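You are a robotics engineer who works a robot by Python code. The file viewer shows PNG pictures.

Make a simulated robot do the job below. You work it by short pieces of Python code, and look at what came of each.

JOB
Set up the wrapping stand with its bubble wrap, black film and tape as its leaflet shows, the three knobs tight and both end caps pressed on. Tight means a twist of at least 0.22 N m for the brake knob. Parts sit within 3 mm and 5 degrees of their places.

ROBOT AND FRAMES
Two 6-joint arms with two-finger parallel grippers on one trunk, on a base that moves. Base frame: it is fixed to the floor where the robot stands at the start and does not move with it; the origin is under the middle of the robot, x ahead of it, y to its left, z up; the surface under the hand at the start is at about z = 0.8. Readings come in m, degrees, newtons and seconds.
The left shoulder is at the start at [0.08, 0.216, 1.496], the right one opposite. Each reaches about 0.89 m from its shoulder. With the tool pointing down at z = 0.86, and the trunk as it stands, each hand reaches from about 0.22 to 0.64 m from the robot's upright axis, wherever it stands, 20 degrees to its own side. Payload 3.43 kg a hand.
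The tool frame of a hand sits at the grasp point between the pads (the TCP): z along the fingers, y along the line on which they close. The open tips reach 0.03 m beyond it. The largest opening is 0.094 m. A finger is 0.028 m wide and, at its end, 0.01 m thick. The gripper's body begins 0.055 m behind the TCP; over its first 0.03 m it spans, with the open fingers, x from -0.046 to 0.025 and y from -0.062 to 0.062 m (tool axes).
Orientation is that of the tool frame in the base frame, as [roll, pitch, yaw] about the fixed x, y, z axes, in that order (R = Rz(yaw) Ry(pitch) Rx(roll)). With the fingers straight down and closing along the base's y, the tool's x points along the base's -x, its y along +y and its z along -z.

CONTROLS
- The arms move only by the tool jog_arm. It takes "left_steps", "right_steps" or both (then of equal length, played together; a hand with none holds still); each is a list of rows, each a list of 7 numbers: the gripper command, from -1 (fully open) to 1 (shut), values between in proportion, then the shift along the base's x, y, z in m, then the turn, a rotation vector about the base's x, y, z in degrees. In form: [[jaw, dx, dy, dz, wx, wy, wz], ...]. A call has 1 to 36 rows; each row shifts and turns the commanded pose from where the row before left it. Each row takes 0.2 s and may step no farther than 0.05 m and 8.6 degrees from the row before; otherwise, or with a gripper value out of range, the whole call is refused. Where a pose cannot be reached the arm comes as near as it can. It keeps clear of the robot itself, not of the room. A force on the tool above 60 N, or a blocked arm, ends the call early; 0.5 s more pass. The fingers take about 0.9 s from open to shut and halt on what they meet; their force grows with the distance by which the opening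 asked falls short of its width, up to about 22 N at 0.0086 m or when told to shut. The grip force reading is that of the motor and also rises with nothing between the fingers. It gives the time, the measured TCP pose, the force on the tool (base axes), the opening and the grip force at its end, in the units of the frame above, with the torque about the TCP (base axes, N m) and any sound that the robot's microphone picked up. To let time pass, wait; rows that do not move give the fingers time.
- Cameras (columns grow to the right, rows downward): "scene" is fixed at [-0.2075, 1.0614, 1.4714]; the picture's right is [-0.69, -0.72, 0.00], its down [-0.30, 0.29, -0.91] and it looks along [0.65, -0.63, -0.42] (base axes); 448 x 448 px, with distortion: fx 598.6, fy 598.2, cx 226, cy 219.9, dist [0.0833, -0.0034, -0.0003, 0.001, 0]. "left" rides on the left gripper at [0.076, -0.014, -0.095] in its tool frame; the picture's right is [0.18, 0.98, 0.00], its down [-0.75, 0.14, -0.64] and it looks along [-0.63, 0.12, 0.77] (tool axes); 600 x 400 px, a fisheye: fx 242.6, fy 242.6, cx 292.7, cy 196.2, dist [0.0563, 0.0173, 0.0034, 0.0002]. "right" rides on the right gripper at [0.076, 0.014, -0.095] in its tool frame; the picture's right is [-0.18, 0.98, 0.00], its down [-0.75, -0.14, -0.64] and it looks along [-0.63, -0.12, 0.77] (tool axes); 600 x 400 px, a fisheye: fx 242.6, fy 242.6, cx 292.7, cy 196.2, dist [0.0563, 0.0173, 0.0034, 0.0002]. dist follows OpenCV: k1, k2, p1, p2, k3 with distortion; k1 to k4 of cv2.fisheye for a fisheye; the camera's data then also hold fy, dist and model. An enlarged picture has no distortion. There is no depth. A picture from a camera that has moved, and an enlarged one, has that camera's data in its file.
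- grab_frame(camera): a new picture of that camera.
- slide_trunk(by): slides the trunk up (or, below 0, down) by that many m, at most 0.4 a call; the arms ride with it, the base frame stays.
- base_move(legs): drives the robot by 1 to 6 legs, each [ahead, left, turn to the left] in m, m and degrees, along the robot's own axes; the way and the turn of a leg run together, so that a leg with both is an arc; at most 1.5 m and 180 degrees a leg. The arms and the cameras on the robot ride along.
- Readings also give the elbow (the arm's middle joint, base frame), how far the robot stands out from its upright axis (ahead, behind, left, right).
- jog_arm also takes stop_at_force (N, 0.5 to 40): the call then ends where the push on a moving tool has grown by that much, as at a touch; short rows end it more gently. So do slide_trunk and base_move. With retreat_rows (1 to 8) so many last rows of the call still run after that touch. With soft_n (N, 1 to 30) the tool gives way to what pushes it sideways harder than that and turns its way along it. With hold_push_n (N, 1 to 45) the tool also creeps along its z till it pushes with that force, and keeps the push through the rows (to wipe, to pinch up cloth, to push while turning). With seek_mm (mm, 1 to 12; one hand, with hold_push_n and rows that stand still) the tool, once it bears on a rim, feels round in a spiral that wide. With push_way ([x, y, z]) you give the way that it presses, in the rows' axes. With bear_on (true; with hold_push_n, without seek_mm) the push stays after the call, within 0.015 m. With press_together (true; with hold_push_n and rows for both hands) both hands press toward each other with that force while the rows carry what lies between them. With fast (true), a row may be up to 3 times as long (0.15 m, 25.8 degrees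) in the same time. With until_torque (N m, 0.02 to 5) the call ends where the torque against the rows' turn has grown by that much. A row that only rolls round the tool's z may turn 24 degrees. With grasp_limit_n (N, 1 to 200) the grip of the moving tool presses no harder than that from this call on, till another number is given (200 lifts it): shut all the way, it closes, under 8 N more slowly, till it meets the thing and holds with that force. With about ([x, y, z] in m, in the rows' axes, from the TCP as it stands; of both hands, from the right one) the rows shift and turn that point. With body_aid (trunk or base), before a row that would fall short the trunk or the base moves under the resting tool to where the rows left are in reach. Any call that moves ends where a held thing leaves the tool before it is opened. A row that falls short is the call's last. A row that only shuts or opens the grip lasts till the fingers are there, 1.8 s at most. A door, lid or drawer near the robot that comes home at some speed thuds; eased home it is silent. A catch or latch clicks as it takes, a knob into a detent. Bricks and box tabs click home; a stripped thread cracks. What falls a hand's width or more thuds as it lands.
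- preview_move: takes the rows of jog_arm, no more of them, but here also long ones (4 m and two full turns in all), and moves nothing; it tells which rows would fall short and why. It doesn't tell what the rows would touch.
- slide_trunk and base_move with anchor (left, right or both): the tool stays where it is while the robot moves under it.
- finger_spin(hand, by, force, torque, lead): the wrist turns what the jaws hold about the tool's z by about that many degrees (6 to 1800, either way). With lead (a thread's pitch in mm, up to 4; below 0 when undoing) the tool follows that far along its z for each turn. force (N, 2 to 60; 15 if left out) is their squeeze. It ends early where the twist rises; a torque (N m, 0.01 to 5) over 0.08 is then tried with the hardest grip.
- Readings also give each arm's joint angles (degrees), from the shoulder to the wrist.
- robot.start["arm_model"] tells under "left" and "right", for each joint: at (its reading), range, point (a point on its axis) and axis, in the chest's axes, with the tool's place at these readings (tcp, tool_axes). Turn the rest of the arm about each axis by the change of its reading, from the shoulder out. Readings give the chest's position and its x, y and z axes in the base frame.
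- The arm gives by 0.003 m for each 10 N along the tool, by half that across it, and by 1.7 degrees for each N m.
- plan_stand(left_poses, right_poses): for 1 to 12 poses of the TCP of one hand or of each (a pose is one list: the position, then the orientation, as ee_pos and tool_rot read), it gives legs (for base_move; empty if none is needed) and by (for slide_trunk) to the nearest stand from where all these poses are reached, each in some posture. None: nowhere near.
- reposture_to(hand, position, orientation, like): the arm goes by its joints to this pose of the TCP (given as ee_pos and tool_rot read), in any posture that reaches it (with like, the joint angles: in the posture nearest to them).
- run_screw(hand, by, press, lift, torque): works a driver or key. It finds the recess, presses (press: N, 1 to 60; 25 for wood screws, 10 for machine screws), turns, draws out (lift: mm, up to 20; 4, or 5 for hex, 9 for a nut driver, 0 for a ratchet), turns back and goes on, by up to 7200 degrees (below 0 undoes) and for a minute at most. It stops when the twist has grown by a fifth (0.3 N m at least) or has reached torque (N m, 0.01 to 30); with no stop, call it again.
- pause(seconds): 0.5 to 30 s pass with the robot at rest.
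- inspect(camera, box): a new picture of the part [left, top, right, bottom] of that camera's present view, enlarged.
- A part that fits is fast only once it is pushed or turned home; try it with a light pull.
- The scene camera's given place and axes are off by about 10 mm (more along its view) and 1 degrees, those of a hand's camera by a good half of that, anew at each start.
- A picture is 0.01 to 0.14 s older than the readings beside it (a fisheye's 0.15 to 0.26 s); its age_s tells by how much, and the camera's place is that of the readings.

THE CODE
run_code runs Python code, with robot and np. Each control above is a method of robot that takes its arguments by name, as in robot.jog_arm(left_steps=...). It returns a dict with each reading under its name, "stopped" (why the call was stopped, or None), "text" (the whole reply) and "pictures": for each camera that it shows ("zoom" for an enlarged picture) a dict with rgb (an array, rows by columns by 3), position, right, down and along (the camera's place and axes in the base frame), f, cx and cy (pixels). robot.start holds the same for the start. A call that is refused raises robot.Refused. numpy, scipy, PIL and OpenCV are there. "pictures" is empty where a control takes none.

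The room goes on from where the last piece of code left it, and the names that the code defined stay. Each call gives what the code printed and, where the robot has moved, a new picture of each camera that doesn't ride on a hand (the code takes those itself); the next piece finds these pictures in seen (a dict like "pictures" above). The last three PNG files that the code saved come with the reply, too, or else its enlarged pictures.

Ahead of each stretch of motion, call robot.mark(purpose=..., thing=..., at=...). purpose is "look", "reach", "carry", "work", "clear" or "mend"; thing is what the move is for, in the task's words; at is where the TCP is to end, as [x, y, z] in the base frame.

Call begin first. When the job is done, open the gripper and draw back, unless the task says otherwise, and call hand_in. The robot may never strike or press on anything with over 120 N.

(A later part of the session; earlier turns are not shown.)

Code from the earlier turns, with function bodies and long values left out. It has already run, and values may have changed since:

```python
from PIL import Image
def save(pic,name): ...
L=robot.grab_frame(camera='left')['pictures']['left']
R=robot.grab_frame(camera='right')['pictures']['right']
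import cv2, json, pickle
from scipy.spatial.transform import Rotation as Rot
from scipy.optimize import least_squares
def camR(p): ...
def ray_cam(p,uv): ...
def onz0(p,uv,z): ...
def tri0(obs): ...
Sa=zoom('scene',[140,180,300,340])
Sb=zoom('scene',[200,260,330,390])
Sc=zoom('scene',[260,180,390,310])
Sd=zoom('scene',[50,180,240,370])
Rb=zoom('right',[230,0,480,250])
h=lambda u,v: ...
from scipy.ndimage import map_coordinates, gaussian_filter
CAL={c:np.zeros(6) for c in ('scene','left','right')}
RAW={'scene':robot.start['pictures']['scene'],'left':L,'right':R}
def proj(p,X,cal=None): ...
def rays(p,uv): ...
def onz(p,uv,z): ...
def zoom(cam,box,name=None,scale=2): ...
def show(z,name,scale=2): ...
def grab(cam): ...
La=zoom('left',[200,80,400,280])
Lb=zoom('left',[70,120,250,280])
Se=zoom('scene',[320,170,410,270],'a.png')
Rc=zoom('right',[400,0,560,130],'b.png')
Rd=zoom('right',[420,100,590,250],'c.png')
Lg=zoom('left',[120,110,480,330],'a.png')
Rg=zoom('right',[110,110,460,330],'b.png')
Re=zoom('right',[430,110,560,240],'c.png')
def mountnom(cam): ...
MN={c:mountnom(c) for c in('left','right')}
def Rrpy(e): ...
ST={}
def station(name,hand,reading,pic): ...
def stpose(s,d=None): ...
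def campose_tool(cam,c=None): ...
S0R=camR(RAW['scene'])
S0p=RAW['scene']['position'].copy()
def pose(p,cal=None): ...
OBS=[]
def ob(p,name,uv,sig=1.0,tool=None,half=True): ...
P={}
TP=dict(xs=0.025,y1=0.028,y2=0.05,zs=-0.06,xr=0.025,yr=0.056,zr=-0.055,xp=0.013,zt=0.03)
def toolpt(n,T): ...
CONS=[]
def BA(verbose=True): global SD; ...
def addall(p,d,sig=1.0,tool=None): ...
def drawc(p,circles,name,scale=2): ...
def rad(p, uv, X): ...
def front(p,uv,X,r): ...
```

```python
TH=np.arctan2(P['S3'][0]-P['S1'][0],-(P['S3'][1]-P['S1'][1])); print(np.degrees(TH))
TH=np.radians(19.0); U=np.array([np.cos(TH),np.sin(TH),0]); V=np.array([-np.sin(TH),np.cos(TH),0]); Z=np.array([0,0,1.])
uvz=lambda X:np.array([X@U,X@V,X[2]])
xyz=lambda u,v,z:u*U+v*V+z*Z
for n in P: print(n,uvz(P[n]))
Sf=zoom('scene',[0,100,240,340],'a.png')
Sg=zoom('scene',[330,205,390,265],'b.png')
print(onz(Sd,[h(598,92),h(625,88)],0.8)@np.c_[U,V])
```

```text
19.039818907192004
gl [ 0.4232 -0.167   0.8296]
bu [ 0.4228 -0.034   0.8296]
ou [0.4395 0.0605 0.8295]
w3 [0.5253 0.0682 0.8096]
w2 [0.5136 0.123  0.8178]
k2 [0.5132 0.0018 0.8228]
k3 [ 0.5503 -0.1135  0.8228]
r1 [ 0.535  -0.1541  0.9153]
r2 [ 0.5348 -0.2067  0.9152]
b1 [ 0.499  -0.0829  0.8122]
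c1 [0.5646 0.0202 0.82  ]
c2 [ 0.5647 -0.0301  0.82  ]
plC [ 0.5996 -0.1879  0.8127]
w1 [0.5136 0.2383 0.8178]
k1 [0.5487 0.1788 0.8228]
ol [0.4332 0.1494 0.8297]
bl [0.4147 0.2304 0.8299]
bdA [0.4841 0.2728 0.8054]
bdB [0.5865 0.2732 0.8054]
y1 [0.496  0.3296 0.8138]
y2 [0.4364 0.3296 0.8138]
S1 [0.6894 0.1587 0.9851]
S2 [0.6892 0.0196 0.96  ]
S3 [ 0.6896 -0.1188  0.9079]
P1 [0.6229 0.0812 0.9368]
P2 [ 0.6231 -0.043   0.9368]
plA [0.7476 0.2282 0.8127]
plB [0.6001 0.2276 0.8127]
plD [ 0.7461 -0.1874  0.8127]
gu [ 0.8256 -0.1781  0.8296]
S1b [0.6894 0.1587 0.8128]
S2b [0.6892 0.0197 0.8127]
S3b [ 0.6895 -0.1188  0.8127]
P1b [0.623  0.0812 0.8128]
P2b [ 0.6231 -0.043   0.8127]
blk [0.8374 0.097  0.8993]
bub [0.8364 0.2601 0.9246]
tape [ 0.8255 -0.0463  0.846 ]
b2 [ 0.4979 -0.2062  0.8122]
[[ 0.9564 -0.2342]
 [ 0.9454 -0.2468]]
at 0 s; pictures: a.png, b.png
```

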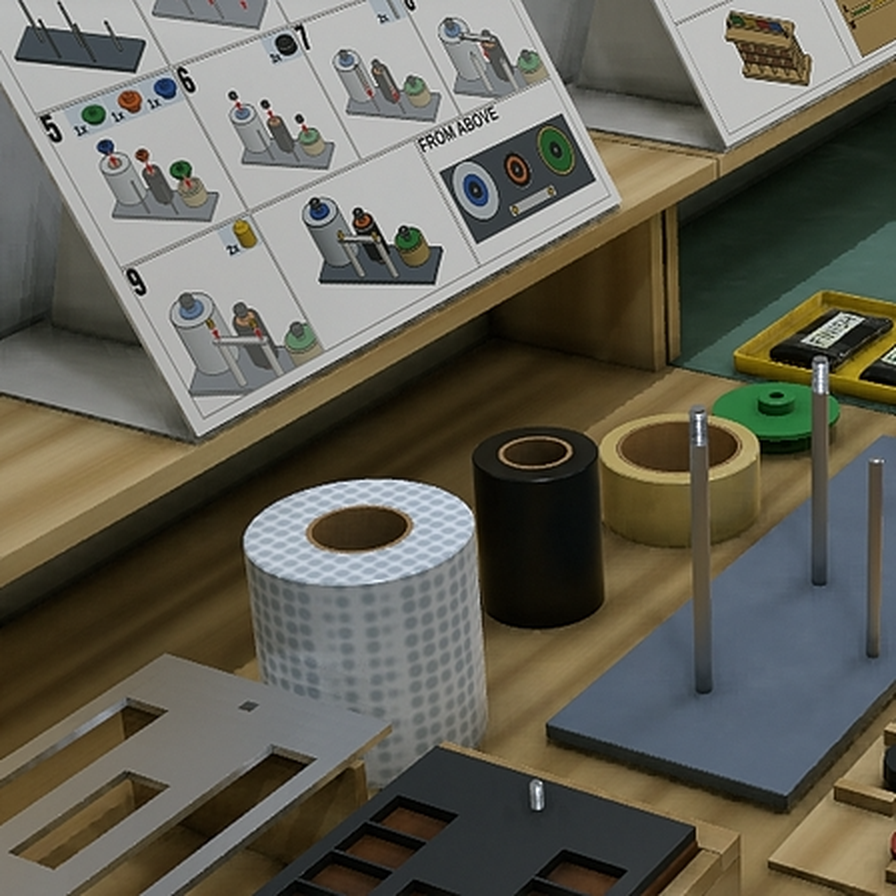

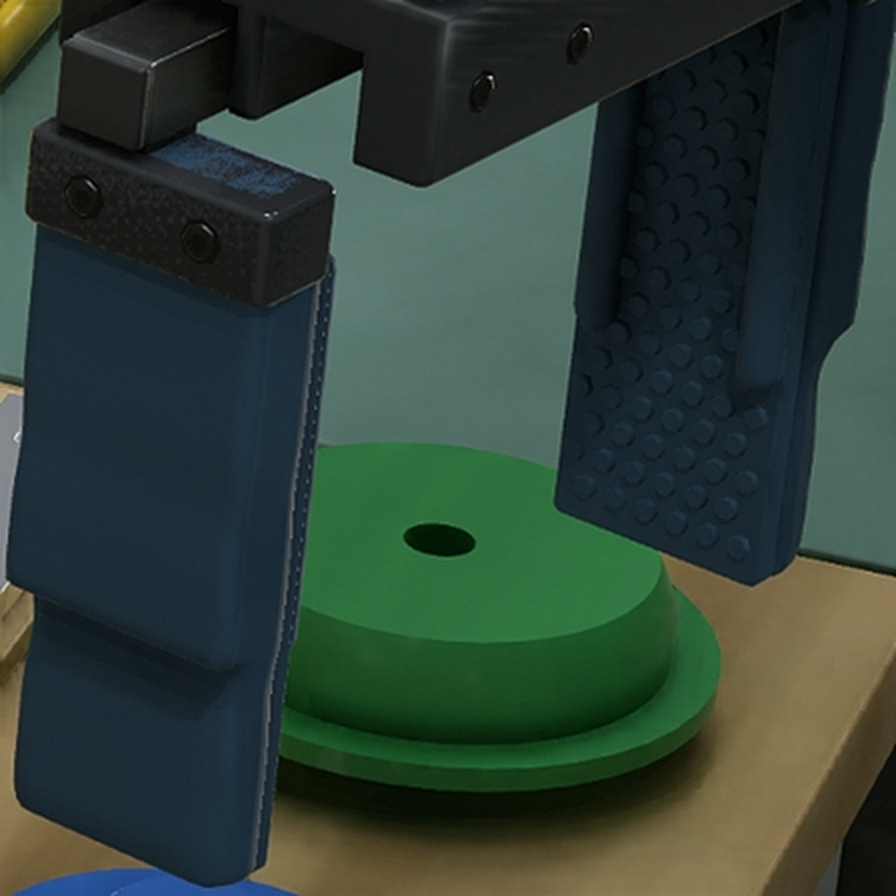

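```python
def intool(p,uv,st,axis,val):
    o,d=rays(p,uv); Rt,pt=stpose(st); o=Rt.T@(o-pt); d=d@Rt
    return o+d*((val-o[axis])/d[:,axis])[:,None]
print(intool(Sg,[h(757,586),h(798,560),h(810,400),h(822,365),h(854,325),h(868,200),h(885,10)],'L0',0,0.013)*1e3)
print(intool(Sg,[h(16,805),h(33,610),h(8,580),h(24,430),h(36,230),h(27,215),h(33,125)],'L0',0,-0.013)*1e3)
print('body',intool(Se,[h(200,100),h(200,62),h(190,235),h(176,245)],'L0',1,0.04)*1e3)
print('cam',intool(Se,[h(840,135),h(896,190),h(896,60)],'L0',1,-0.014)*1e3)
def onu(p,uv,u):
    o,d=rays(p,uv); X=o+d*((u-o@U)/(d@U))[:,None]; return np.array([uvz(x) for x in X])
for u in (0.92,0.935,0.95):
    print(u,onu(Sf,[h(718,161),h(0,563),h(198,438),h(620,208)],u)[:,1:].ravel(),onu(Rd,[h(1199,665),h(900,722)],u)[:,1:].ravel())
print('neighbour',[uvz(x) for x in onz(Sf,[h(445,743),h(696,826)],0.87)],[uvz(x) for x in onz(Sf,[h(392,728),h(165,655)],0.87)])
AM=robot.start['arm_model']
def fk(hand,q):
    m=AM[hand]; Rr=np.eye(3); t=np.zeros(3); pts=[]
    for i in range(7):
        a=np.array(m['axis'][i]); pt=np.array(m['point'][i]); pts.append(Rr@pt+t)
        if np.linalg.norm(a)<.5: continue
        Ri=Rot.from_rotvec(a/np.linalg.norm(a)*np.radians(q[i]-m['at'][i])).as_matrix()
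        t=t+Rr@(pt-Ri@pt); Rr=Rr@Ri
    return Rr@np.array(m['tcp'])+t, Rr@np.array(m['tool_axes']).T, pts
for r in (0.45,0.5,0.52,0.54,0.56,0.58,0.6,0.62,0.64):
    ph=np.arcsin((r-.3034)/.364); print(r,round(1.291-.364*np.cos(ph)+.1007,3),round(1.291-np.sqrt(.675**2-r*r),3))
```

```text
[[ 13.     -48.9426  30.9726]
 [ 13.     -57.424   30.6422]
 [ 13.     -55.2405   9.1597]
 [ 13.     -56.8738   5.2359]
 [ 13.     -62.8661   2.1478]
 [ 13.     -62.1661 -13.9671]
 [ 13.     -60.171  -38.3151]]
[[-13.      57.1897  29.6263]
 [-13.      57.4566   5.3526]
 [-13.      62.6642  -0.204 ]
 [-13.      62.2814 -18.1822]
 [-13.      63.4868 -42.282 ]
 [-13.      65.3795 -44.6551]
 [-13.      65.7932 -55.2465]]
body [[ -27.1552   40.      -98.206 ]
 [ -27.8968   40.     -105.1617]
 [ -26.6011   40.      -72.5293]
 [ -29.3746   40.      -69.7173]]
cam [[  66.336   -14.     -104.3641]
 [  78.0141  -14.      -97.7728]
 [  74.4237  -14.     -120.3931]]
0.92 [-0.2658  0.9606  0.421   0.9603  0.2821  0.968  -0.1331  0.966 ] [0.3317 0.9552 0.0645 0.9528]
0.935 [-0.2918  0.9508  0.4083  0.9504  0.2667  0.9583 -0.1565  0.9563] [0.3438 0.9499 0.0692 0.9474]
0.95 [-0.3177  0.9409  0.3956  0.9405  0.2513  0.9486 -0.1799  0.9465] [0.3558 0.9446 0.0739 0.9421]
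neighbour [array([0.7287, 0.3397, 0.87  ]), array([0.5855, 0.3431, 0.87  ])] [array([0.7597, 0.3407, 0.87  ]), array([0.9066, 0.3389, 0.87  ])]
0.45 1.059 0.788
0.5 1.085 0.838
0.52 1.099 0.861
0.54 1.115 0.886
0.56 1.134 0.914
0.58 1.155 0.946
0.6 1.181 0.982
0.62 1.212 1.024
0.64 1.253 1.076
at 0 s; pictures: none, as the robot has not moved
```

```python
Lw=zoom('left',[0,0,600,400],'a.png'); Lw['st']='L0'; print({k:v for k,v in Lw.items() if k in('f','cx','cy')})
Lw2=zoom('left',[100,0,300,100],'b.png'); Lw2['st']='L0'; print({k:v for k,v in Lw2.items() if k in('f','cx','cy')})
pr=robot.preview_move(right_steps=[[-1,-0.16,-0.15,-0.03,0,0,0]]); print(pr['text'])
print(robot.plan_stand(left_poses=[list(xyz(0.836,0.218,0.935))+[180,0,199],list(xyz(0.70,0.117,1.125))+[180,0,199]],right_poses=[list(xyz(0.837,0.097,0.895))+[180,0,199],list(xyz(0.826,-0.178,0.851))+[180,0,199]])['text'])
```

```text
{'f': 139.9, 'cx': 299.8, 'cy': 299.8}
{'f': 484.1, 'cx': 582.1, 'cy': 696.5}
right hand would fall short: row 1 (row 1: joint 5 at its end (1 is at the shoulder); short by 0.21 m and 0.0 degrees; another posture of the arm reaches the last pose; with body_aid the robot looks for a place from which the rows are in reach)
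legs: None
by: None
at 0 s; pictures: scene, a.png, b.png
```

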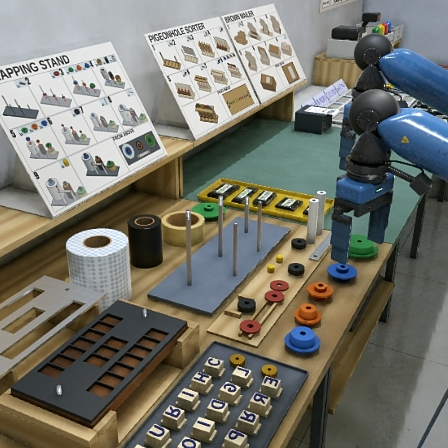

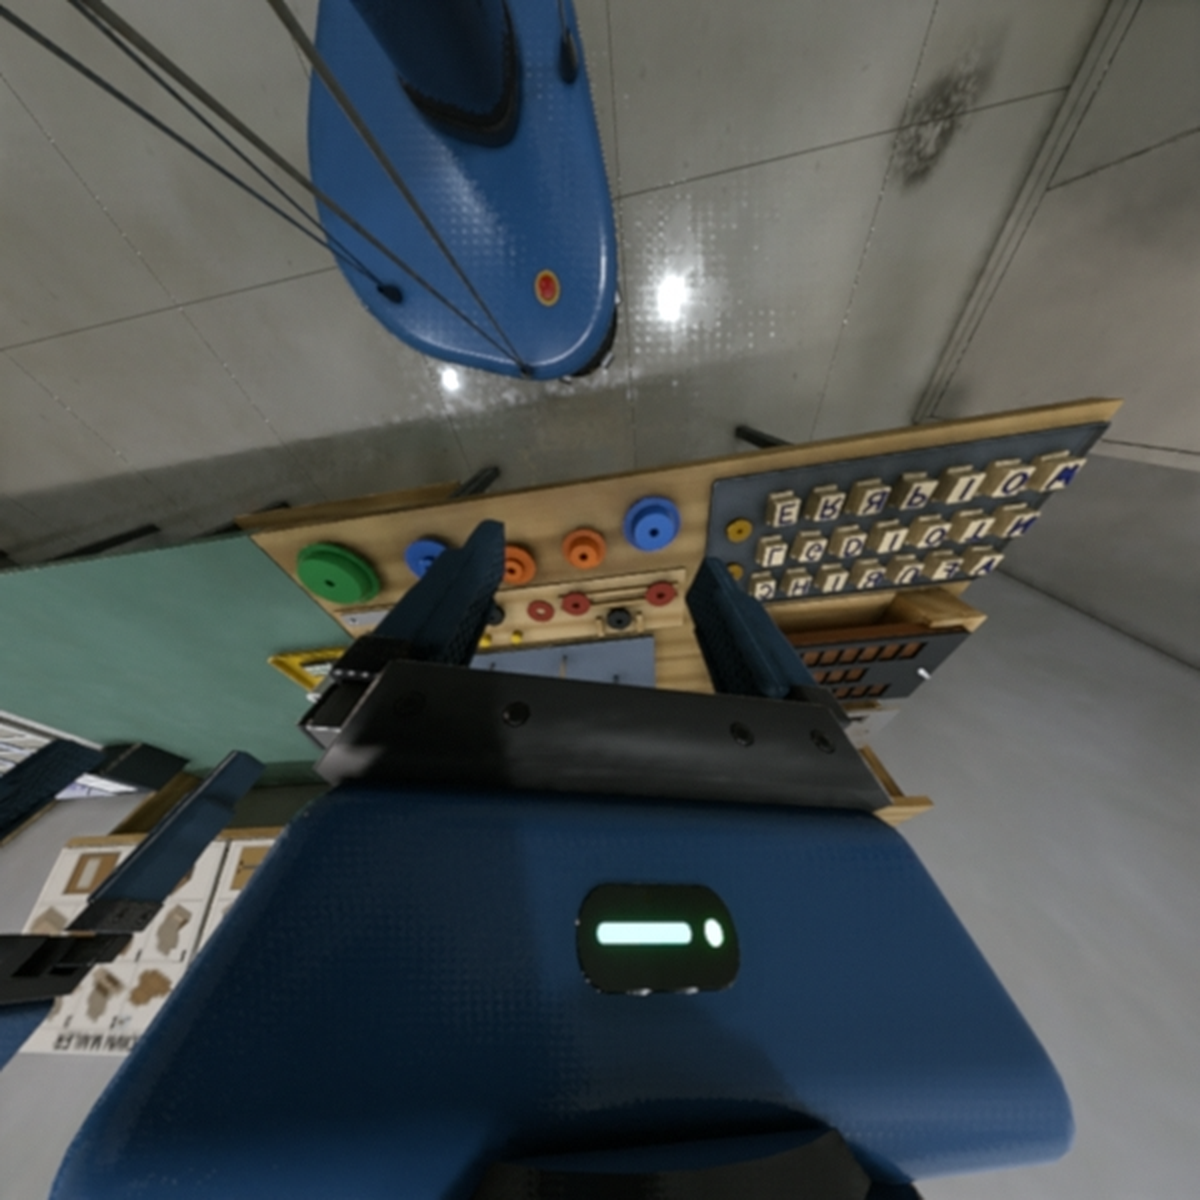

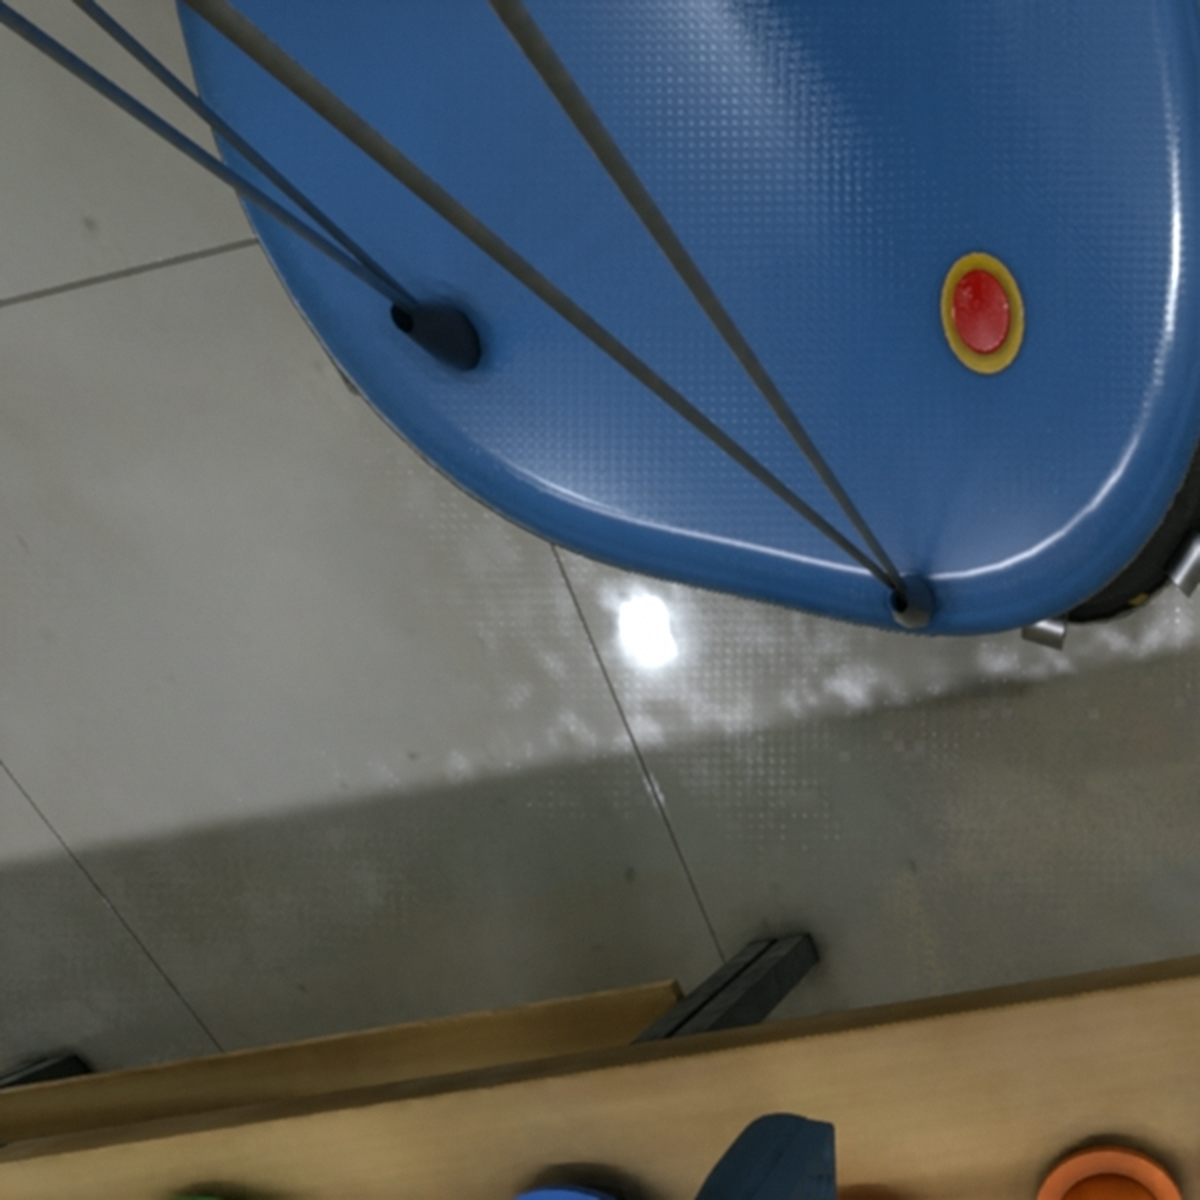

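```python
def tri(obs):
    A=np.zeros((3,3));b=np.zeros(3)
    for p,uv in obs:
        o,d=rays(p,uv); M=np.eye(3)-np.outer(d[0],d[0]); A+=M; b+=M@o
    return np.linalg.solve(A,b)
ml=tri([(Lw,h(525,368)),(Rd,h(630,248))]); mr=tri([(Lw,h(385,290)),(Rd,h(481,225))]); print(ml,mr)
def plane(p,a,b):
    o,d=rays(p,[h(*a),h(*b)]); n=np.cross(d[0],d[1]); return n/np.linalg.norm(n)
for a in ((275,0),(75,0)):
  for b in ((600,0),(655,0)):
    d=np.cross(plane(Lw,(525,368),a),plane(Rd,(630,248),b)); d/=d[2]; print(a,b,d,ml+d*(0.8-ml[2]))
for a in ((0,15),(70,0)):
    d=np.cross(plane(Lw,(385,290),a),plane(Rd,(481,225),(355,0))); d/=d[2]; print(a,d,mr+d*(0.8-mr[2]))
print('estop',tri([(Lw,h(546,287)),(Rd,h(641,110))]))
print('rim',onz(Lw,[h(535,380),h(450,365),h(400,340),h(600,345),h(615,270)],0.25))
```

```text
[0.2237 0.1067 0.29  ] [ 0.1513 -0.1581  0.313 ]
(275, 0) (600, 0) [-0.3578 -0.1339  1.    ] [0.0412 0.0384 0.8   ]
(275, 0) (655, 0) [-0.2125  0.0161  1.    ] [0.1153 0.1149 0.8   ]
(75, 0) (600, 0) [-0.1822 -0.1237  1.    ] [0.1307 0.0436 0.8   ]
(75, 0) (655, 0) [-0.129  -0.0084  1.    ] [0.1578 0.1024 0.8   ]
(0, 15) [-0.1432  0.0471  1.    ] [ 0.0816 -0.1352  0.8   ]
(70, 0) [-0.278  -0.0057  1.    ] [ 0.0159 -0.1609  0.8   ]
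estop [0.0886 0.144  0.2906]
rim [[ 0.24    0.1203  0.25  ]
 [ 0.2483 -0.0774  0.25  ]
 [ 0.2236 -0.1816  0.25  ]
 [ 0.15    0.2634  0.25  ]
 [ 0.0341  0.2729  0.25  ]]
at 0 s; pictures: none, as the robot has not moved
```

```python
LAST=robot.start
def brief(r,hands=('left','right')):
    global LAST; LAST=r
    print('t',r['time_s'],'stopped:',r['stopped'])
    for k in hands:
        print(' ',k,'uvz',uvz(np.array(r[k+'_ee_pos'])),'rot',r[k+'_tool_rot'],'F',r[k+'_ft_force'],'T',r[k+'_ft_torque'],'w',r[k+'_grip_width'],'gf',r[k+'_finger_force'],'q',r[k+'_joint angles'])
    known=('time_s','left_','right_','trunk','robot x','stands out','chest')
    ex=[l for l in r['text'].split('\n') if not l.startswith(known)]
    print('  chest',r['chest position'],r['robot x, y, heading'],'|',ex)
tgt=xyz(0.155,0.16,0); a=np.radians(9.5)
leg=np.array([[np.cos(a),np.sin(a)],[-np.sin(a),np.cos(a)]])@tgt[:2]/(np.sin(a)/a)
print(leg)
robot.mark(purpose='reach',thing='red washer',at=list(map(float,P['w1']+[0,0,0.025])))
r=robot.base_move(legs=[[float(leg[0]),float(leg[1]),19.0]])
brief(r); print(r['text'])
```

```text
[0.127  0.1842]
t 1.9 stopped: None
  left uvz [0.4172 0.4461 1.0241] rot [179.8, 0.2, -160.9] F [0.6, -0.2, -0.5] T [0.07, -0.03, 0.03] w 0.094 gf 0.1 q [20.7, -23.7, 0.0, 134.6, 0.0, -110.9, -20.7]
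  right uvz [0.612  0.163  1.0551] rot [179.7, 0.1, -160.9] F [-0.8, -0.6, 0.9] T [0.03, 0.0, -0.01] w 0.0942 gf 0.1 q [-29.8, 16.0, 0.0, 99.2, 0.0, -115.2, 29.8]
  chest [0.0922, 0.1987, 1.4953] [0.0966, 0.2039, 19.2] | []
time_s: 1.9
left_ee_pos: [0.2492, 0.5576, 1.0241]
left_tool_rot: [179.8, 0.2, -160.9]
left_ft_force: [0.6, -0.2, -0.5]
left_ft_torque: [0.07, -0.03, 0.03]
left_grip_width: 0.094
left_finger_force: 0.1
left_joint angles: [20.7, -23.7, 0.0, 134.6, 0.0, -110.9, -20.7]
left_elbow: [0.0115, 0.3626, 1.1485]
right_ee_pos: [0.5256, 0.3534, 1.0551]
right_tool_rot: [179.7, 0.1, -160.9]
right_ft_force: [-0.8, -0.6, 0.9]
right_ft_torque: [0.03, 0.0, -0.01]
right_grip_width: 0.0942
right_finger_force: 0.1
right_joint angles: [-29.8, 16.0, 0.0, 99.2, 0.0, -115.2, 29.8]
right_elbow: [0.3258, 0.1293, 1.1562]
trunk travel left (down, up): [-0.827, 0.013]
robot x, y, heading: [0.0966, 0.2039, 19.2]
stands out: [0.512, 0.392, 0.378, 0.336]
chest position: [0.0922, 0.1987, 1.4953]
chest axes: [[0.9447, 0.3278, 0.0016], [-0.3279, 0.9447, 0.0032], [-0.0005, -0.0035, 1.0]]
at 2 s; pictures: scene
```

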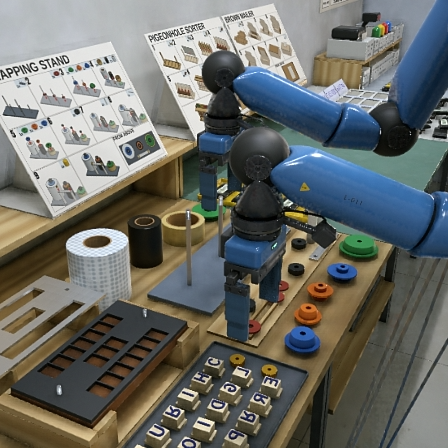

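```python
g=robot.grab_frame(camera='right'); print(g.keys(), g['text'])
pv=robot.preview_move(right_steps=[[-1,0,0,-0.01,0,0,0]]); print(pv.keys(),pv['text'])
print(g['pictures']['right']['position'], camR(g['pictures']['right'])@MN['right'][0].T)
Rn=camR(g['pictures']['right'])@MN['right'][0].T
print(uvz(g['pictures']['right']['position']-Rn@MN['right'][1]),Rot.from_matrix(Rn).as_euler('xyz',degrees=True))
g2=robot.grab_frame(camera='left'); Rn=camR(g2['pictures']['left'])@MN['left'][0].T
print(uvz(g2['pictures']['left']['position']-Rn@MN['left'][1]),Rot.from_matrix(Rn).as_euler('xyz',degrees=True))
show(g['pictures']['right'],'a.png');show(g2['pictures']['left'],'b.png')
```

```text
dict_keys(['stopped', 'text', 'taken', 'pictures']) taken
dict_keys(['stopped', 'text', 'every row is in reach', 'pictures']) every row is in reach
[0.4496 0.3421 1.1492] [[-0.9448 -0.3278  0.0004]
 [-0.3278  0.9448  0.0036]
 [-0.0015  0.0033 -1.    ]]
[0.6127 0.1634 1.0543] [ 179.813     0.0875 -160.8673]
[0.4179 0.4457 1.0237] [ 179.8784    0.0381 -160.8947]
at 2 s; pictures: scene, a.png, b.png
```

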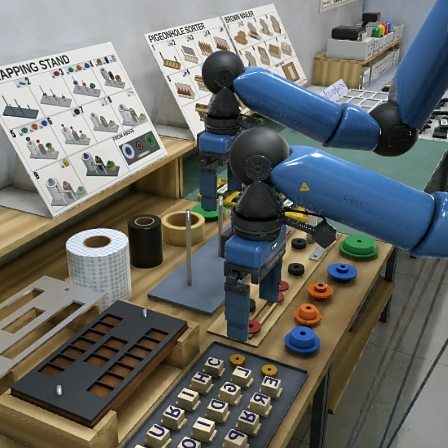

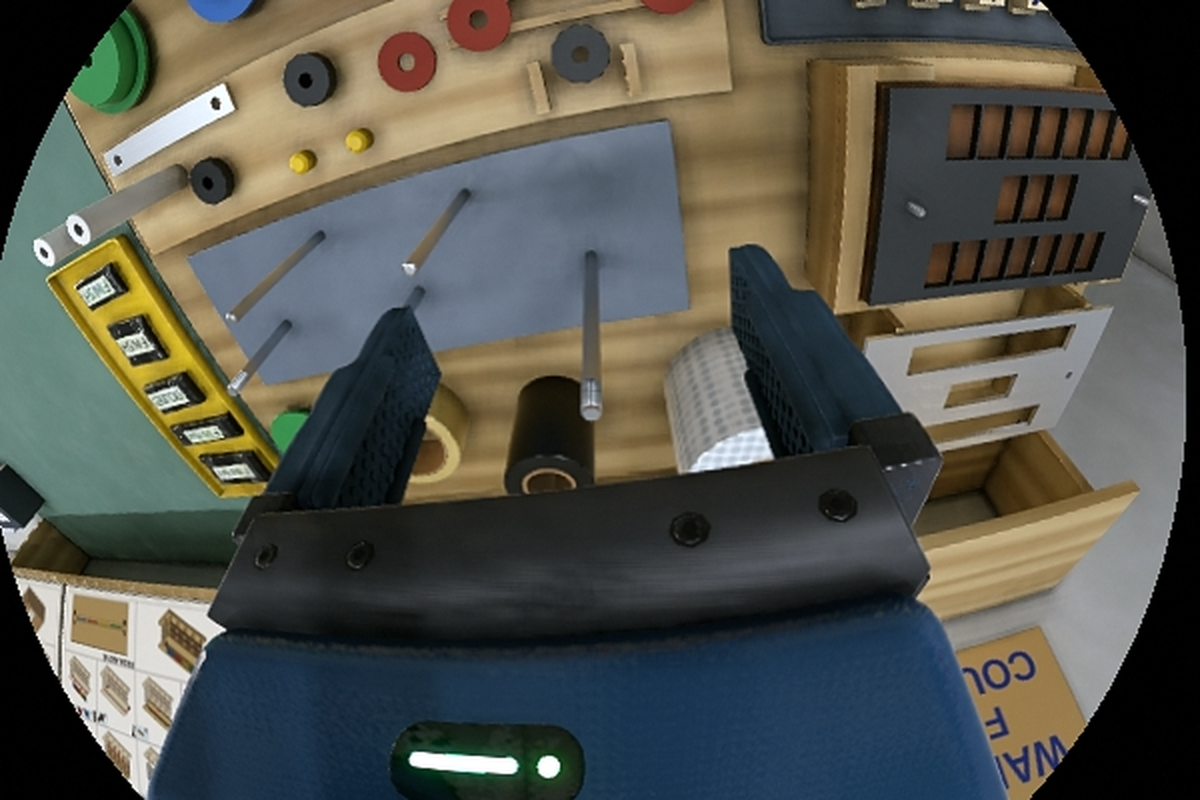

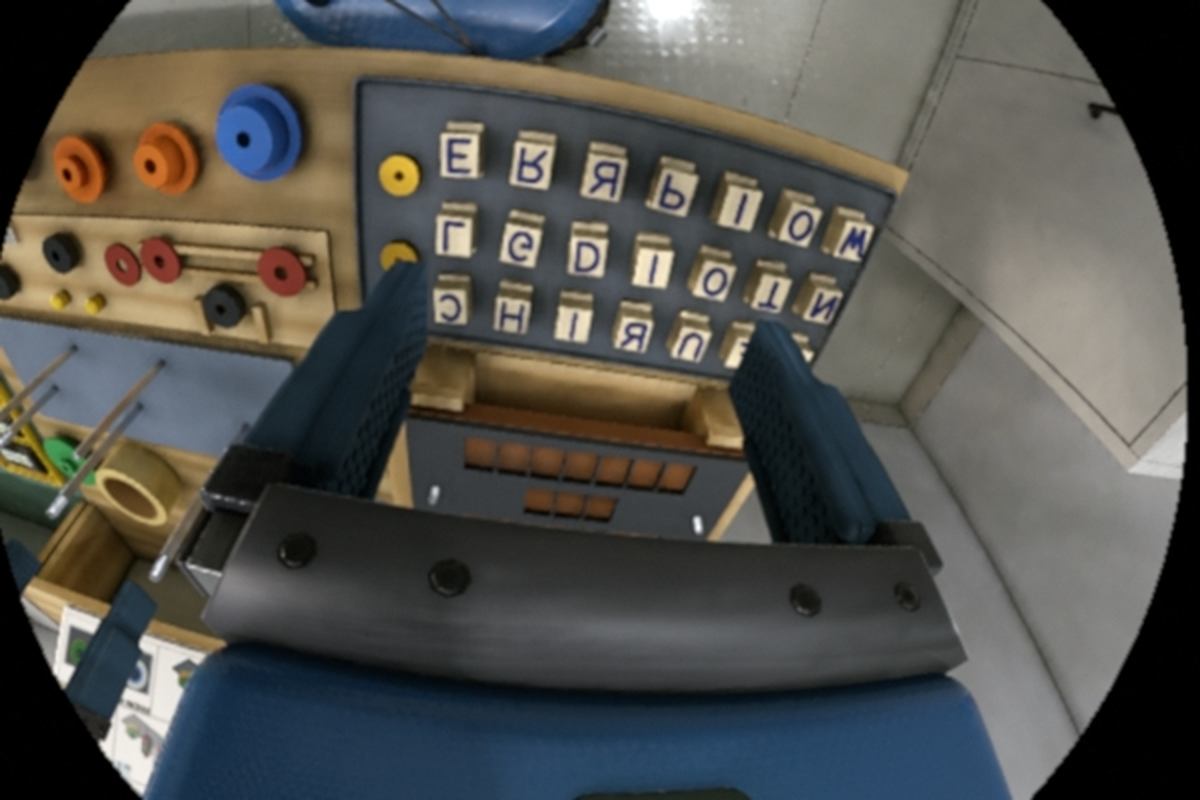

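```python
CUR={}
def newst(hand,name=None):
    name=name or hand[0].upper()+str(len(ST))
    p=grab(hand); station(name,hand,LAST,p); p['st']=name; CUR[hand]=name; return name
def zoomat(cam,X,size=None,name=None):
    raw=RAW[cam]; u,v=proj(raw,X)[0]; H,W=raw['rgb'].shape[:2]
    size=size or (75 if cam=='scene' else 90)
    if not(0<=u<W and 0<=v<H): return None
    l=int(np.clip(u-size/2,0,W-size)); t=int(np.clip(v-size/2,0,H-size))
    z=zoom(cam,[l,t,l+size,t+size],name)
    if cam!='scene': z['st']=CUR[cam]
    return z
def samp(img,uv):
    return np.stack([map_coordinates(img[...,c],[uv[...,1].ravel(),uv[...,0].ravel()],order=1,mode='nearest') for c in range(3)],-1).reshape(uv.shape[:-1]+(3,))
def fitc(p,X,r,search=0.002,ax=None,dr=0.0005,arc=None,sm=0.8):
    # circle of radius about r in the plane through X (normal ax); returns centre, radius, quality
    X=np.array(X,float); ax=Z if ax is None else ax
    e1=U-ax*(U@ax); e1/=np.linalg.norm(e1); e2=np.cross(ax,e1)
    img=np.sqrt(gaussian_filter(p['rgb'].astype(float),(sm,sm,0))+4)
    t=np.linspace(0,2*np.pi,73)[:-1] if arc is None else np.radians(np.concatenate([np.arange(a,b,4.) for a,b in arc]))
    dirs=np.outer(np.cos(t),e1)+np.outer(np.sin(t),e2)
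    o=pose(p)[1]; px=np.linalg.norm(X-o)/p['f']; dl=max(px*1.0,0.0001)
    def G(C,rr):
        Q=C[:,None,None,:]+dirs[None,:,None,:]*(rr[:,None,None,None]+np.array([-dl,dl])[None,None,:,None])
        s=samp(img,proj(p,Q.reshape(-1,3)).reshape(Q.shape[:-1]+(2,))); return np.linalg.norm(s[:,:,1]-s[:,:,0],axis=-1)
    g=np.arange(-search,search+1e-9,max(search/10,0.00015)); rs=r+np.linspace(-dr,dr,5) if dr else np.array([r])
    A,B,C_=np.meshgrid(g,g,rs,indexing='ij'); Cs=X+A.reshape(-1,1)*e1+B.reshape(-1,1)*e2
    sc=np.sqrt(G(Cs,C_.ravel())).mean(1); k=sc.argmax(); c=Cs[k]; rr=C_.ravel()[k]
    for it in range(2):
        off=np.linspace(-1,1,21)*max(2.5*px,0.0004)
        gm=G(np.tile(c,(21,1)),rr+off); w=np.maximum(gm-0.6*gm.max(0),0)**2; ri=rr+(w*off[:,None]).sum(0)/(w.sum(0)+1e-9); wt=np.minimum(gm.max(0)/np.median(gm.max(0)),1)
        M=np.c_[np.cos(t),np.sin(t),np.ones(len(t))]; ww=wt.copy()
        for j in range(6):
            s=np.linalg.lstsq(np.r_[M*ww[:,None],[[0,0,(100 if not dr else 0)]]],np.r_[ri*ww,(100 if not dr else 0)*r],rcond=None)[0]; e=ri-M@s; ww=wt/np.sqrt(1+(e/(0.5*px))**2)
        c=c+s[0]*e1+s[1]*e2; rr=s[2]
    return c,rr,np.median(abs(e))/px,(e1,e2)
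def tile(p,c,rr,label,ee=None,size=200,half=None):
    e1,e2=ee or (U,V); t=np.linspace(0,2*np.pi,25)[:-1]
    uv=proj(p,c+rr*(np.outer(np.cos(t),e1)+np.outer(np.sin(t),e2))); m=proj(p,c)[0]; hw=half or max(np.abs(uv-m).max()*1.6,10); s=size/2/hw
    im=cv2.warpAffine(p['rgb'],np.array([[s,0,size/2-s*m[0]],[0,s,size/2-s*m[1]]]),(size,size),flags=cv2.INTER_CUBIC)
    for u,v in (uv-m)*s+size/2: cv2.circle(im,(int(round(u*8)),int(round(v*8))),8,(0,255,255),-1,cv2.LINE_AA,3)
    cv2.putText(im,label,(3,14),0,0.5,(255,255,0),1,cv2.LINE_AA); return im
def sheet(ts,name,n=6):
    if not ts: return
    ts=ts+[np.zeros_like(ts[0])]*(-len(ts)%min(n,len(ts))); n=min(n,len(ts))
    Image.fromarray(np.vstack([np.hstack(ts[i:i+n]) for i in range(0,len(ts),n)])).save(name)
RAD=dict(w1=.02,w2=.02,w3=.02,k1=.0051,k2=.0051,k3=.0051,bl=.0054,ol=.0054,gl=.0054,bu=.0054,ou=.0054,gu=.0054,r1=.011,r2=.011,b1=.0047,b2=.0047,y1=.003,y2=.003,S1=.004,S2=.004,S3=.004,P1=.003,P2=.003,c1=.005,c2=.005,blk=.019,bub=.0253,tape=.0385)
PEND={}
def measure(cam,names,out='a.png',search=0.002):
    ts=[]
    for n in names:
        z=zoomat(cam,P[n])
        if z is None: continue
        r0=0.0058 if n[0]=='w' else RAD[n]
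        c,rr,q,ee=fitc(z,P[n],r0,search)
        print(cam,n,'d_uv',(uvz(c-P[n])[:2]*1e3).round(2),'r',round(rr*1e3,2),'q',round(q,2),'f',z['f'])
        PEND[(cam,n)]=(z,proj(z,c)[0]); ts.append(tile(z,c,rr,cam[0]+' '+n,ee))
    sheet(ts,out)
def accept(cam,names,sig=0.0005):
    for n in names:
        z,uv=PEND.pop((cam,n)); OBS.append(dict(cam=cam,st=z.get('st'),d=ray_cam(z,uv)[0],n=n,s=sig,tool=None))
newst('left','L1'); newst('right','R1')
measure('right',['w2','w3','k1','k2','k3','r1','r2','b1','b2','c1','c2','S1','S3','P1','P2'],'a.png',0.003)
measure('left',['w1','w2','w3','k1','k2','bl','ol','ou','y2','S1','S2','tape'],'b.png',0.003)
```

```text
right w2 d_uv [-2.06 -1.77] r 5.94 q 0.07 f 1046.6
right w3 d_uv [-2.07 -1.8 ] r 5.86 q 0.14 f 965.9
right k1 d_uv [-1.97 -1.51] r 5.27 q 0.1 f 1127.2
right k2 d_uv [-1.6  -1.73] r 5.22 q 0.06 f 838.8
right k3 d_uv [-1.53 -0.7 ] r 5.18 q 0.05 f 746.6
right r1 d_uv [-1.8  -0.57] r 10.92 q 0.05 f 306.3
right r2 d_uv [-1.65  0.54] r 10.97 q 0.04 f 296.8
right b1 d_uv [-1.38 -0.52] r 4.76 q 0.09 f 669.3
right b2 d_uv [-1.12  1.5 ] r 4.36 q 0.05 f 336.6
right c1 d_uv [-1.31 -3.09] r 4.57 q 0.05 f 1030.1
right c2 d_uv [-1.36 -2.98] r 5.06 q 0.53 f 944.0
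right S1 d_uv [-0.63 -3.26] r 4.01 q 0.13 f 1576.4
right S3 d_uv [-2.08 -1.58] r 3.99 q 0.08 f 1001.8
right P1 d_uv [-1.73 -3.25] r 2.68 q 0.7 f 1335.7
right P2 d_uv [-2.28 -2.31] r 2.89 q 0.5 f 951.9
left w1 d_uv [-0.5  -1.15] r 5.84 q 0.04 f 1021.6
left w2 d_uv [-0.98 -1.58] r 5.72 q 0.08 f 711.9
left w3 d_uv [-1.15 -1.96] r 5.78 q 0.07 f 624.9
left k1 d_uv [-0.28 -1.54] r 5.17 q 0.06 f 912.1
left k2 d_uv [-1.49 -2.24] r 4.6 q 0.05 f 296.1
left bl d_uv [-1.17 -0.6 ] r 5.37 q 0.04 f 774.5
left ol d_uv [-1.43 -1.27] r 5.0 q 0.04 f 331.4
left ou d_uv [-1.94 -1.71] r 4.93 q 0.05 f 330.4
left y2 d_uv [-0.74 -0.06] r 3.25 q 0.05 f 1160.9
left S1 d_uv [-2.73 -0.38] r 5.18 q 0.28 f 650.7
left S2 d_uv [-6.11  2.95] r 4.73 q 0.3 f 290.7
left tape d_uv [ 4.17 -6.06] r 38.1 q 0.11 f 663.2
at 2 s; pictures: a.png, b.png
```

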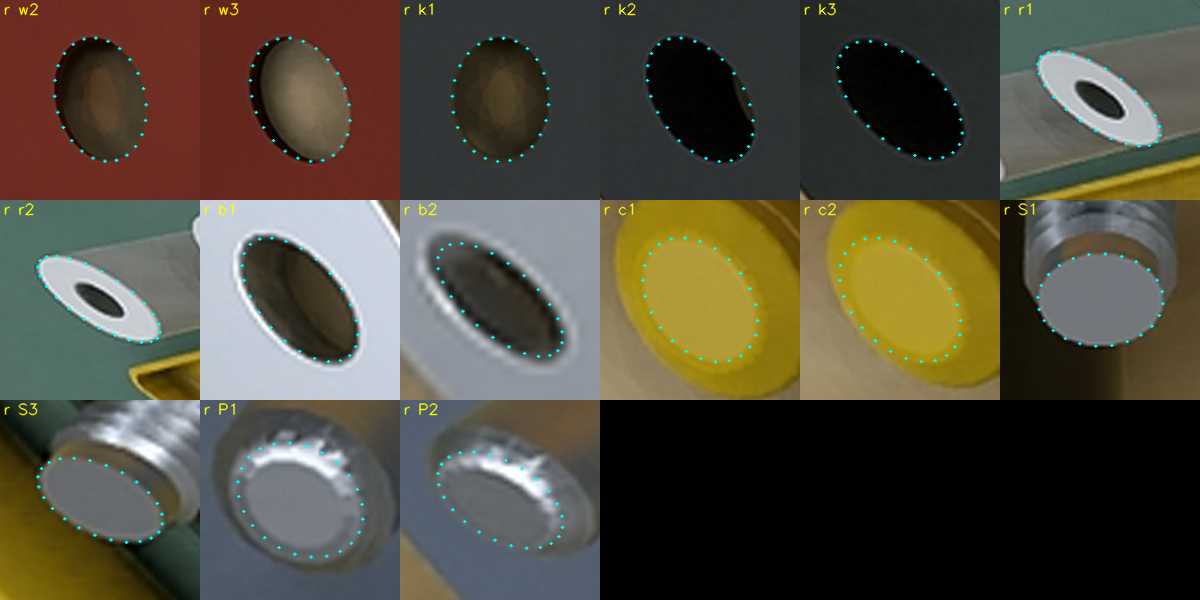

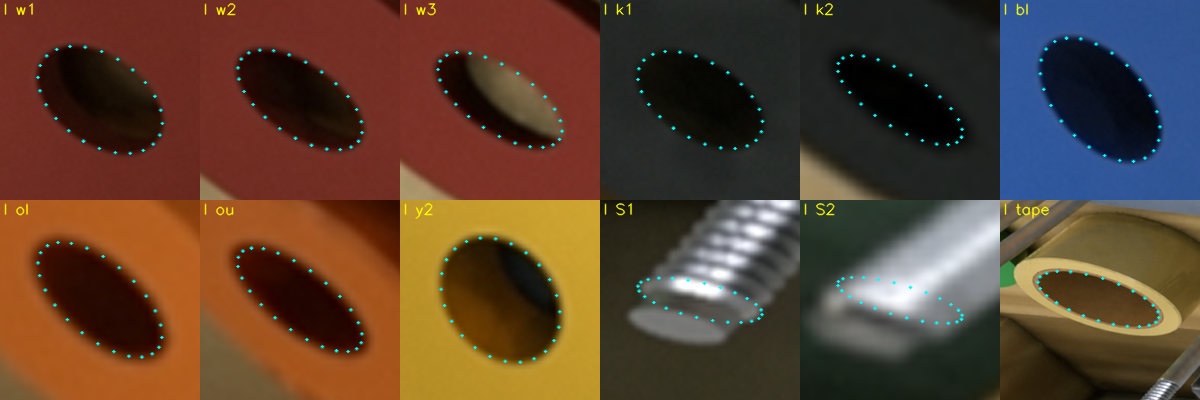

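```python
accept('right',['w2','w3','k1','k2','k3','r1','r2','b1','c1','S1','S3'],0.0006); accept('right',['b2','c2'],0.0012)
accept('left',['w1','w2','w3','k1','k2','bl','ol','ou','y2','tape'],0.0008)
CONS.pop()  # tape height now seen from two sides
BA()
RAD.update(P1=.0023,P2=.0023,c1=.0046,c2=.0046,k1=.0052,k2=.0052,k3=.0052)
measure('right',['P1','P2','c2'],'a.png',0.0012)
measure('scene',['S1','bl','ol','ou','bu','gl','blk','bub','tape'],'b.png',0.002)
for s in ST: print(s,ST[s]['d'][:3]*1e3,np.degrees(ST[s]['d'][3:]))
for n in P: print(n,uvz(P[n]),(SD[n]*1e3).round(1))
```

```text
rms 0.5092733254324625
scene [ 2.47  3.37 -6.08] [-0.81  0.36 -0.35] sd [2.06 1.75 2.35] [0.09 0.11 0.11]
left [-4.09 -1.35  6.79] [ 0.58 -0.01  0.2 ] sd [0.48 0.22 0.66] [0.13 0.09 0.08]
right [-4.94  4.73  1.07] [ 0.07 -0.6   0.22] sd [0.51 0.25 0.66] [0.14 0.1  0.07]
bad []
right P1 d_uv [ 0.1  -1.59] r 2.78 q 0.49 f 1324.3
right P2 d_uv [-0.4  -0.88] r 2.9 q 0.45 f 944.7
right c2 d_uv [ 0.18 -0.54] r 5.03 q 0.52 f 934.7
scene S1 d_uv [-1.55  2.1 ] r 3.92 q 0.19 f 3574.9
scene bl d_uv [ 0.13 -0.09] r 5.39 q 0.07 f 3590.3
scene ol d_uv [0.   0.21] r 5.38 q 0.06 f 3586.5
scene ou d_uv [-0.15  0.21] r 5.33 q 0.09 f 3582.6
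scene bu d_uv [-0.72  0.05] r 5.31 q 0.11 f 3586.5
scene gl d_uv [-0.65  0.94] r 5.28 q 0.14 f 3586.5
scene blk d_uv [ 0.74 -0.78] r 18.69 q 0.08 f 3574.9
scene bub d_uv [0.15 0.  ] r 24.62 q 0.11 f 3582.6
scene tape d_uv [0.48 2.57] r 38.77 q 0.92 f 3574.9
L0 [-0.271  -0.8057  0.1573] [ 0.0064 -0.0105 -0.0484]
R0 [-0.3231  0.0579  0.0049] [ 0.0303  0.0342 -0.0052]
L1 [ 0.3182 -0.2107 -0.2235] [0.0088 0.0169 0.0562]
R1 [0.2827 1.5774 0.06  ] [-0.0235 -0.0382 -0.0076]
gl [ 0.4226 -0.1669  0.8302] [1.  0.9 1.3]
bu [ 0.4221 -0.0342  0.8302] [0.8 0.7 1.1]
ou [0.4386 0.0601 0.8302] [0.7 0.6 0.9]
w3 [0.5243 0.0678 0.8104] [0.7 0.6 1. ]
w2 [0.5127 0.1224 0.8184] [0.7 0.5 0.9]
k2 [0.5124 0.0014 0.8234] [0.7 0.6 0.9]
k3 [ 0.5496 -0.1131  0.8234] [0.9 0.8 0.9]
r1 [ 0.534  -0.154   0.9154] [0.8 0.7 1. ]
r2 [ 0.5339 -0.2061  0.9153] [0.9 0.8 1. ]
b1 [ 0.4984 -0.0828  0.8121] [0.8 0.7 1.1]
c1 [0.5641 0.0187 0.8209] [0.8 0.6 1. ]
c2 [ 0.564  -0.031   0.8208] [0.9 0.7 1. ]
plC [ 0.5986 -0.1882  0.8131] [1.5 1.8 1.1]
w1 [0.513  0.2377 0.8184] [0.7 0.6 0.9]
k1 [0.5478 0.1784 0.8235] [0.7 0.6 0.9]
ol [0.4324 0.1488 0.8302] [0.6 0.6 0.9]
bl [0.4141 0.2299 0.8302] [0.6 0.5 0.9]
bdA [0.4835 0.272  0.8059] [0.7 0.7 1. ]
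bdB [0.5857 0.2724 0.8059] [0.9 0.8 1. ]
y1 [0.4952 0.3291 0.8146] [1.2 1.2 1.3]
y2 [0.4357 0.3296 0.8146] [0.7 0.6 1.3]
S1 [0.6892 0.1569 0.9856] [0.9 0.7 1. ]
S2 [0.6881 0.0193 0.9602] [1.  0.8 1. ]
S3 [ 0.6885 -0.1196  0.908 ] [2.2 2.1 2.1]
P1 [0.622  0.0807 0.937 ] [0.8 0.8 0.9]
P2 [ 0.6221 -0.0433  0.937 ] [1.4 1.3 1. ]
plA [0.7464 0.2274 0.813 ] [1.1 1.1 1.1]
plB [0.5993 0.227  0.8131] [0.9 0.8 1.1]
plD [ 0.7448 -0.1874  0.8131] [1.7 1.3 1.1]
gu [ 0.8241 -0.1781  0.8302] [3.  2.6 1.2]
S1b [0.6891 0.157  0.8131] [1.  0.7 1.1]
S2b [0.6881 0.0193 0.8131] [1.  0.8 1.1]
S3b [ 0.6885 -0.1196  0.8131] [2.2 2.1 1.1]
P1b [0.622  0.0807 0.8132] [0.8 0.8 1.1]
P2b [ 0.6221 -0.0433  0.8131] [1.5 1.3 1.1]
blk [0.8359 0.0964 0.8995] [1.5 1.3 1.4]
bub [0.8352 0.2592 0.9248] [2.9 2.1 2.2]
tape [ 0.8206 -0.0415  0.8507] [6.2 3.3 3.2]
b2 [ 0.4974 -0.2057  0.8121] [1.1 1.  1.1]
at 2 s; pictures: a.png, b.png
```

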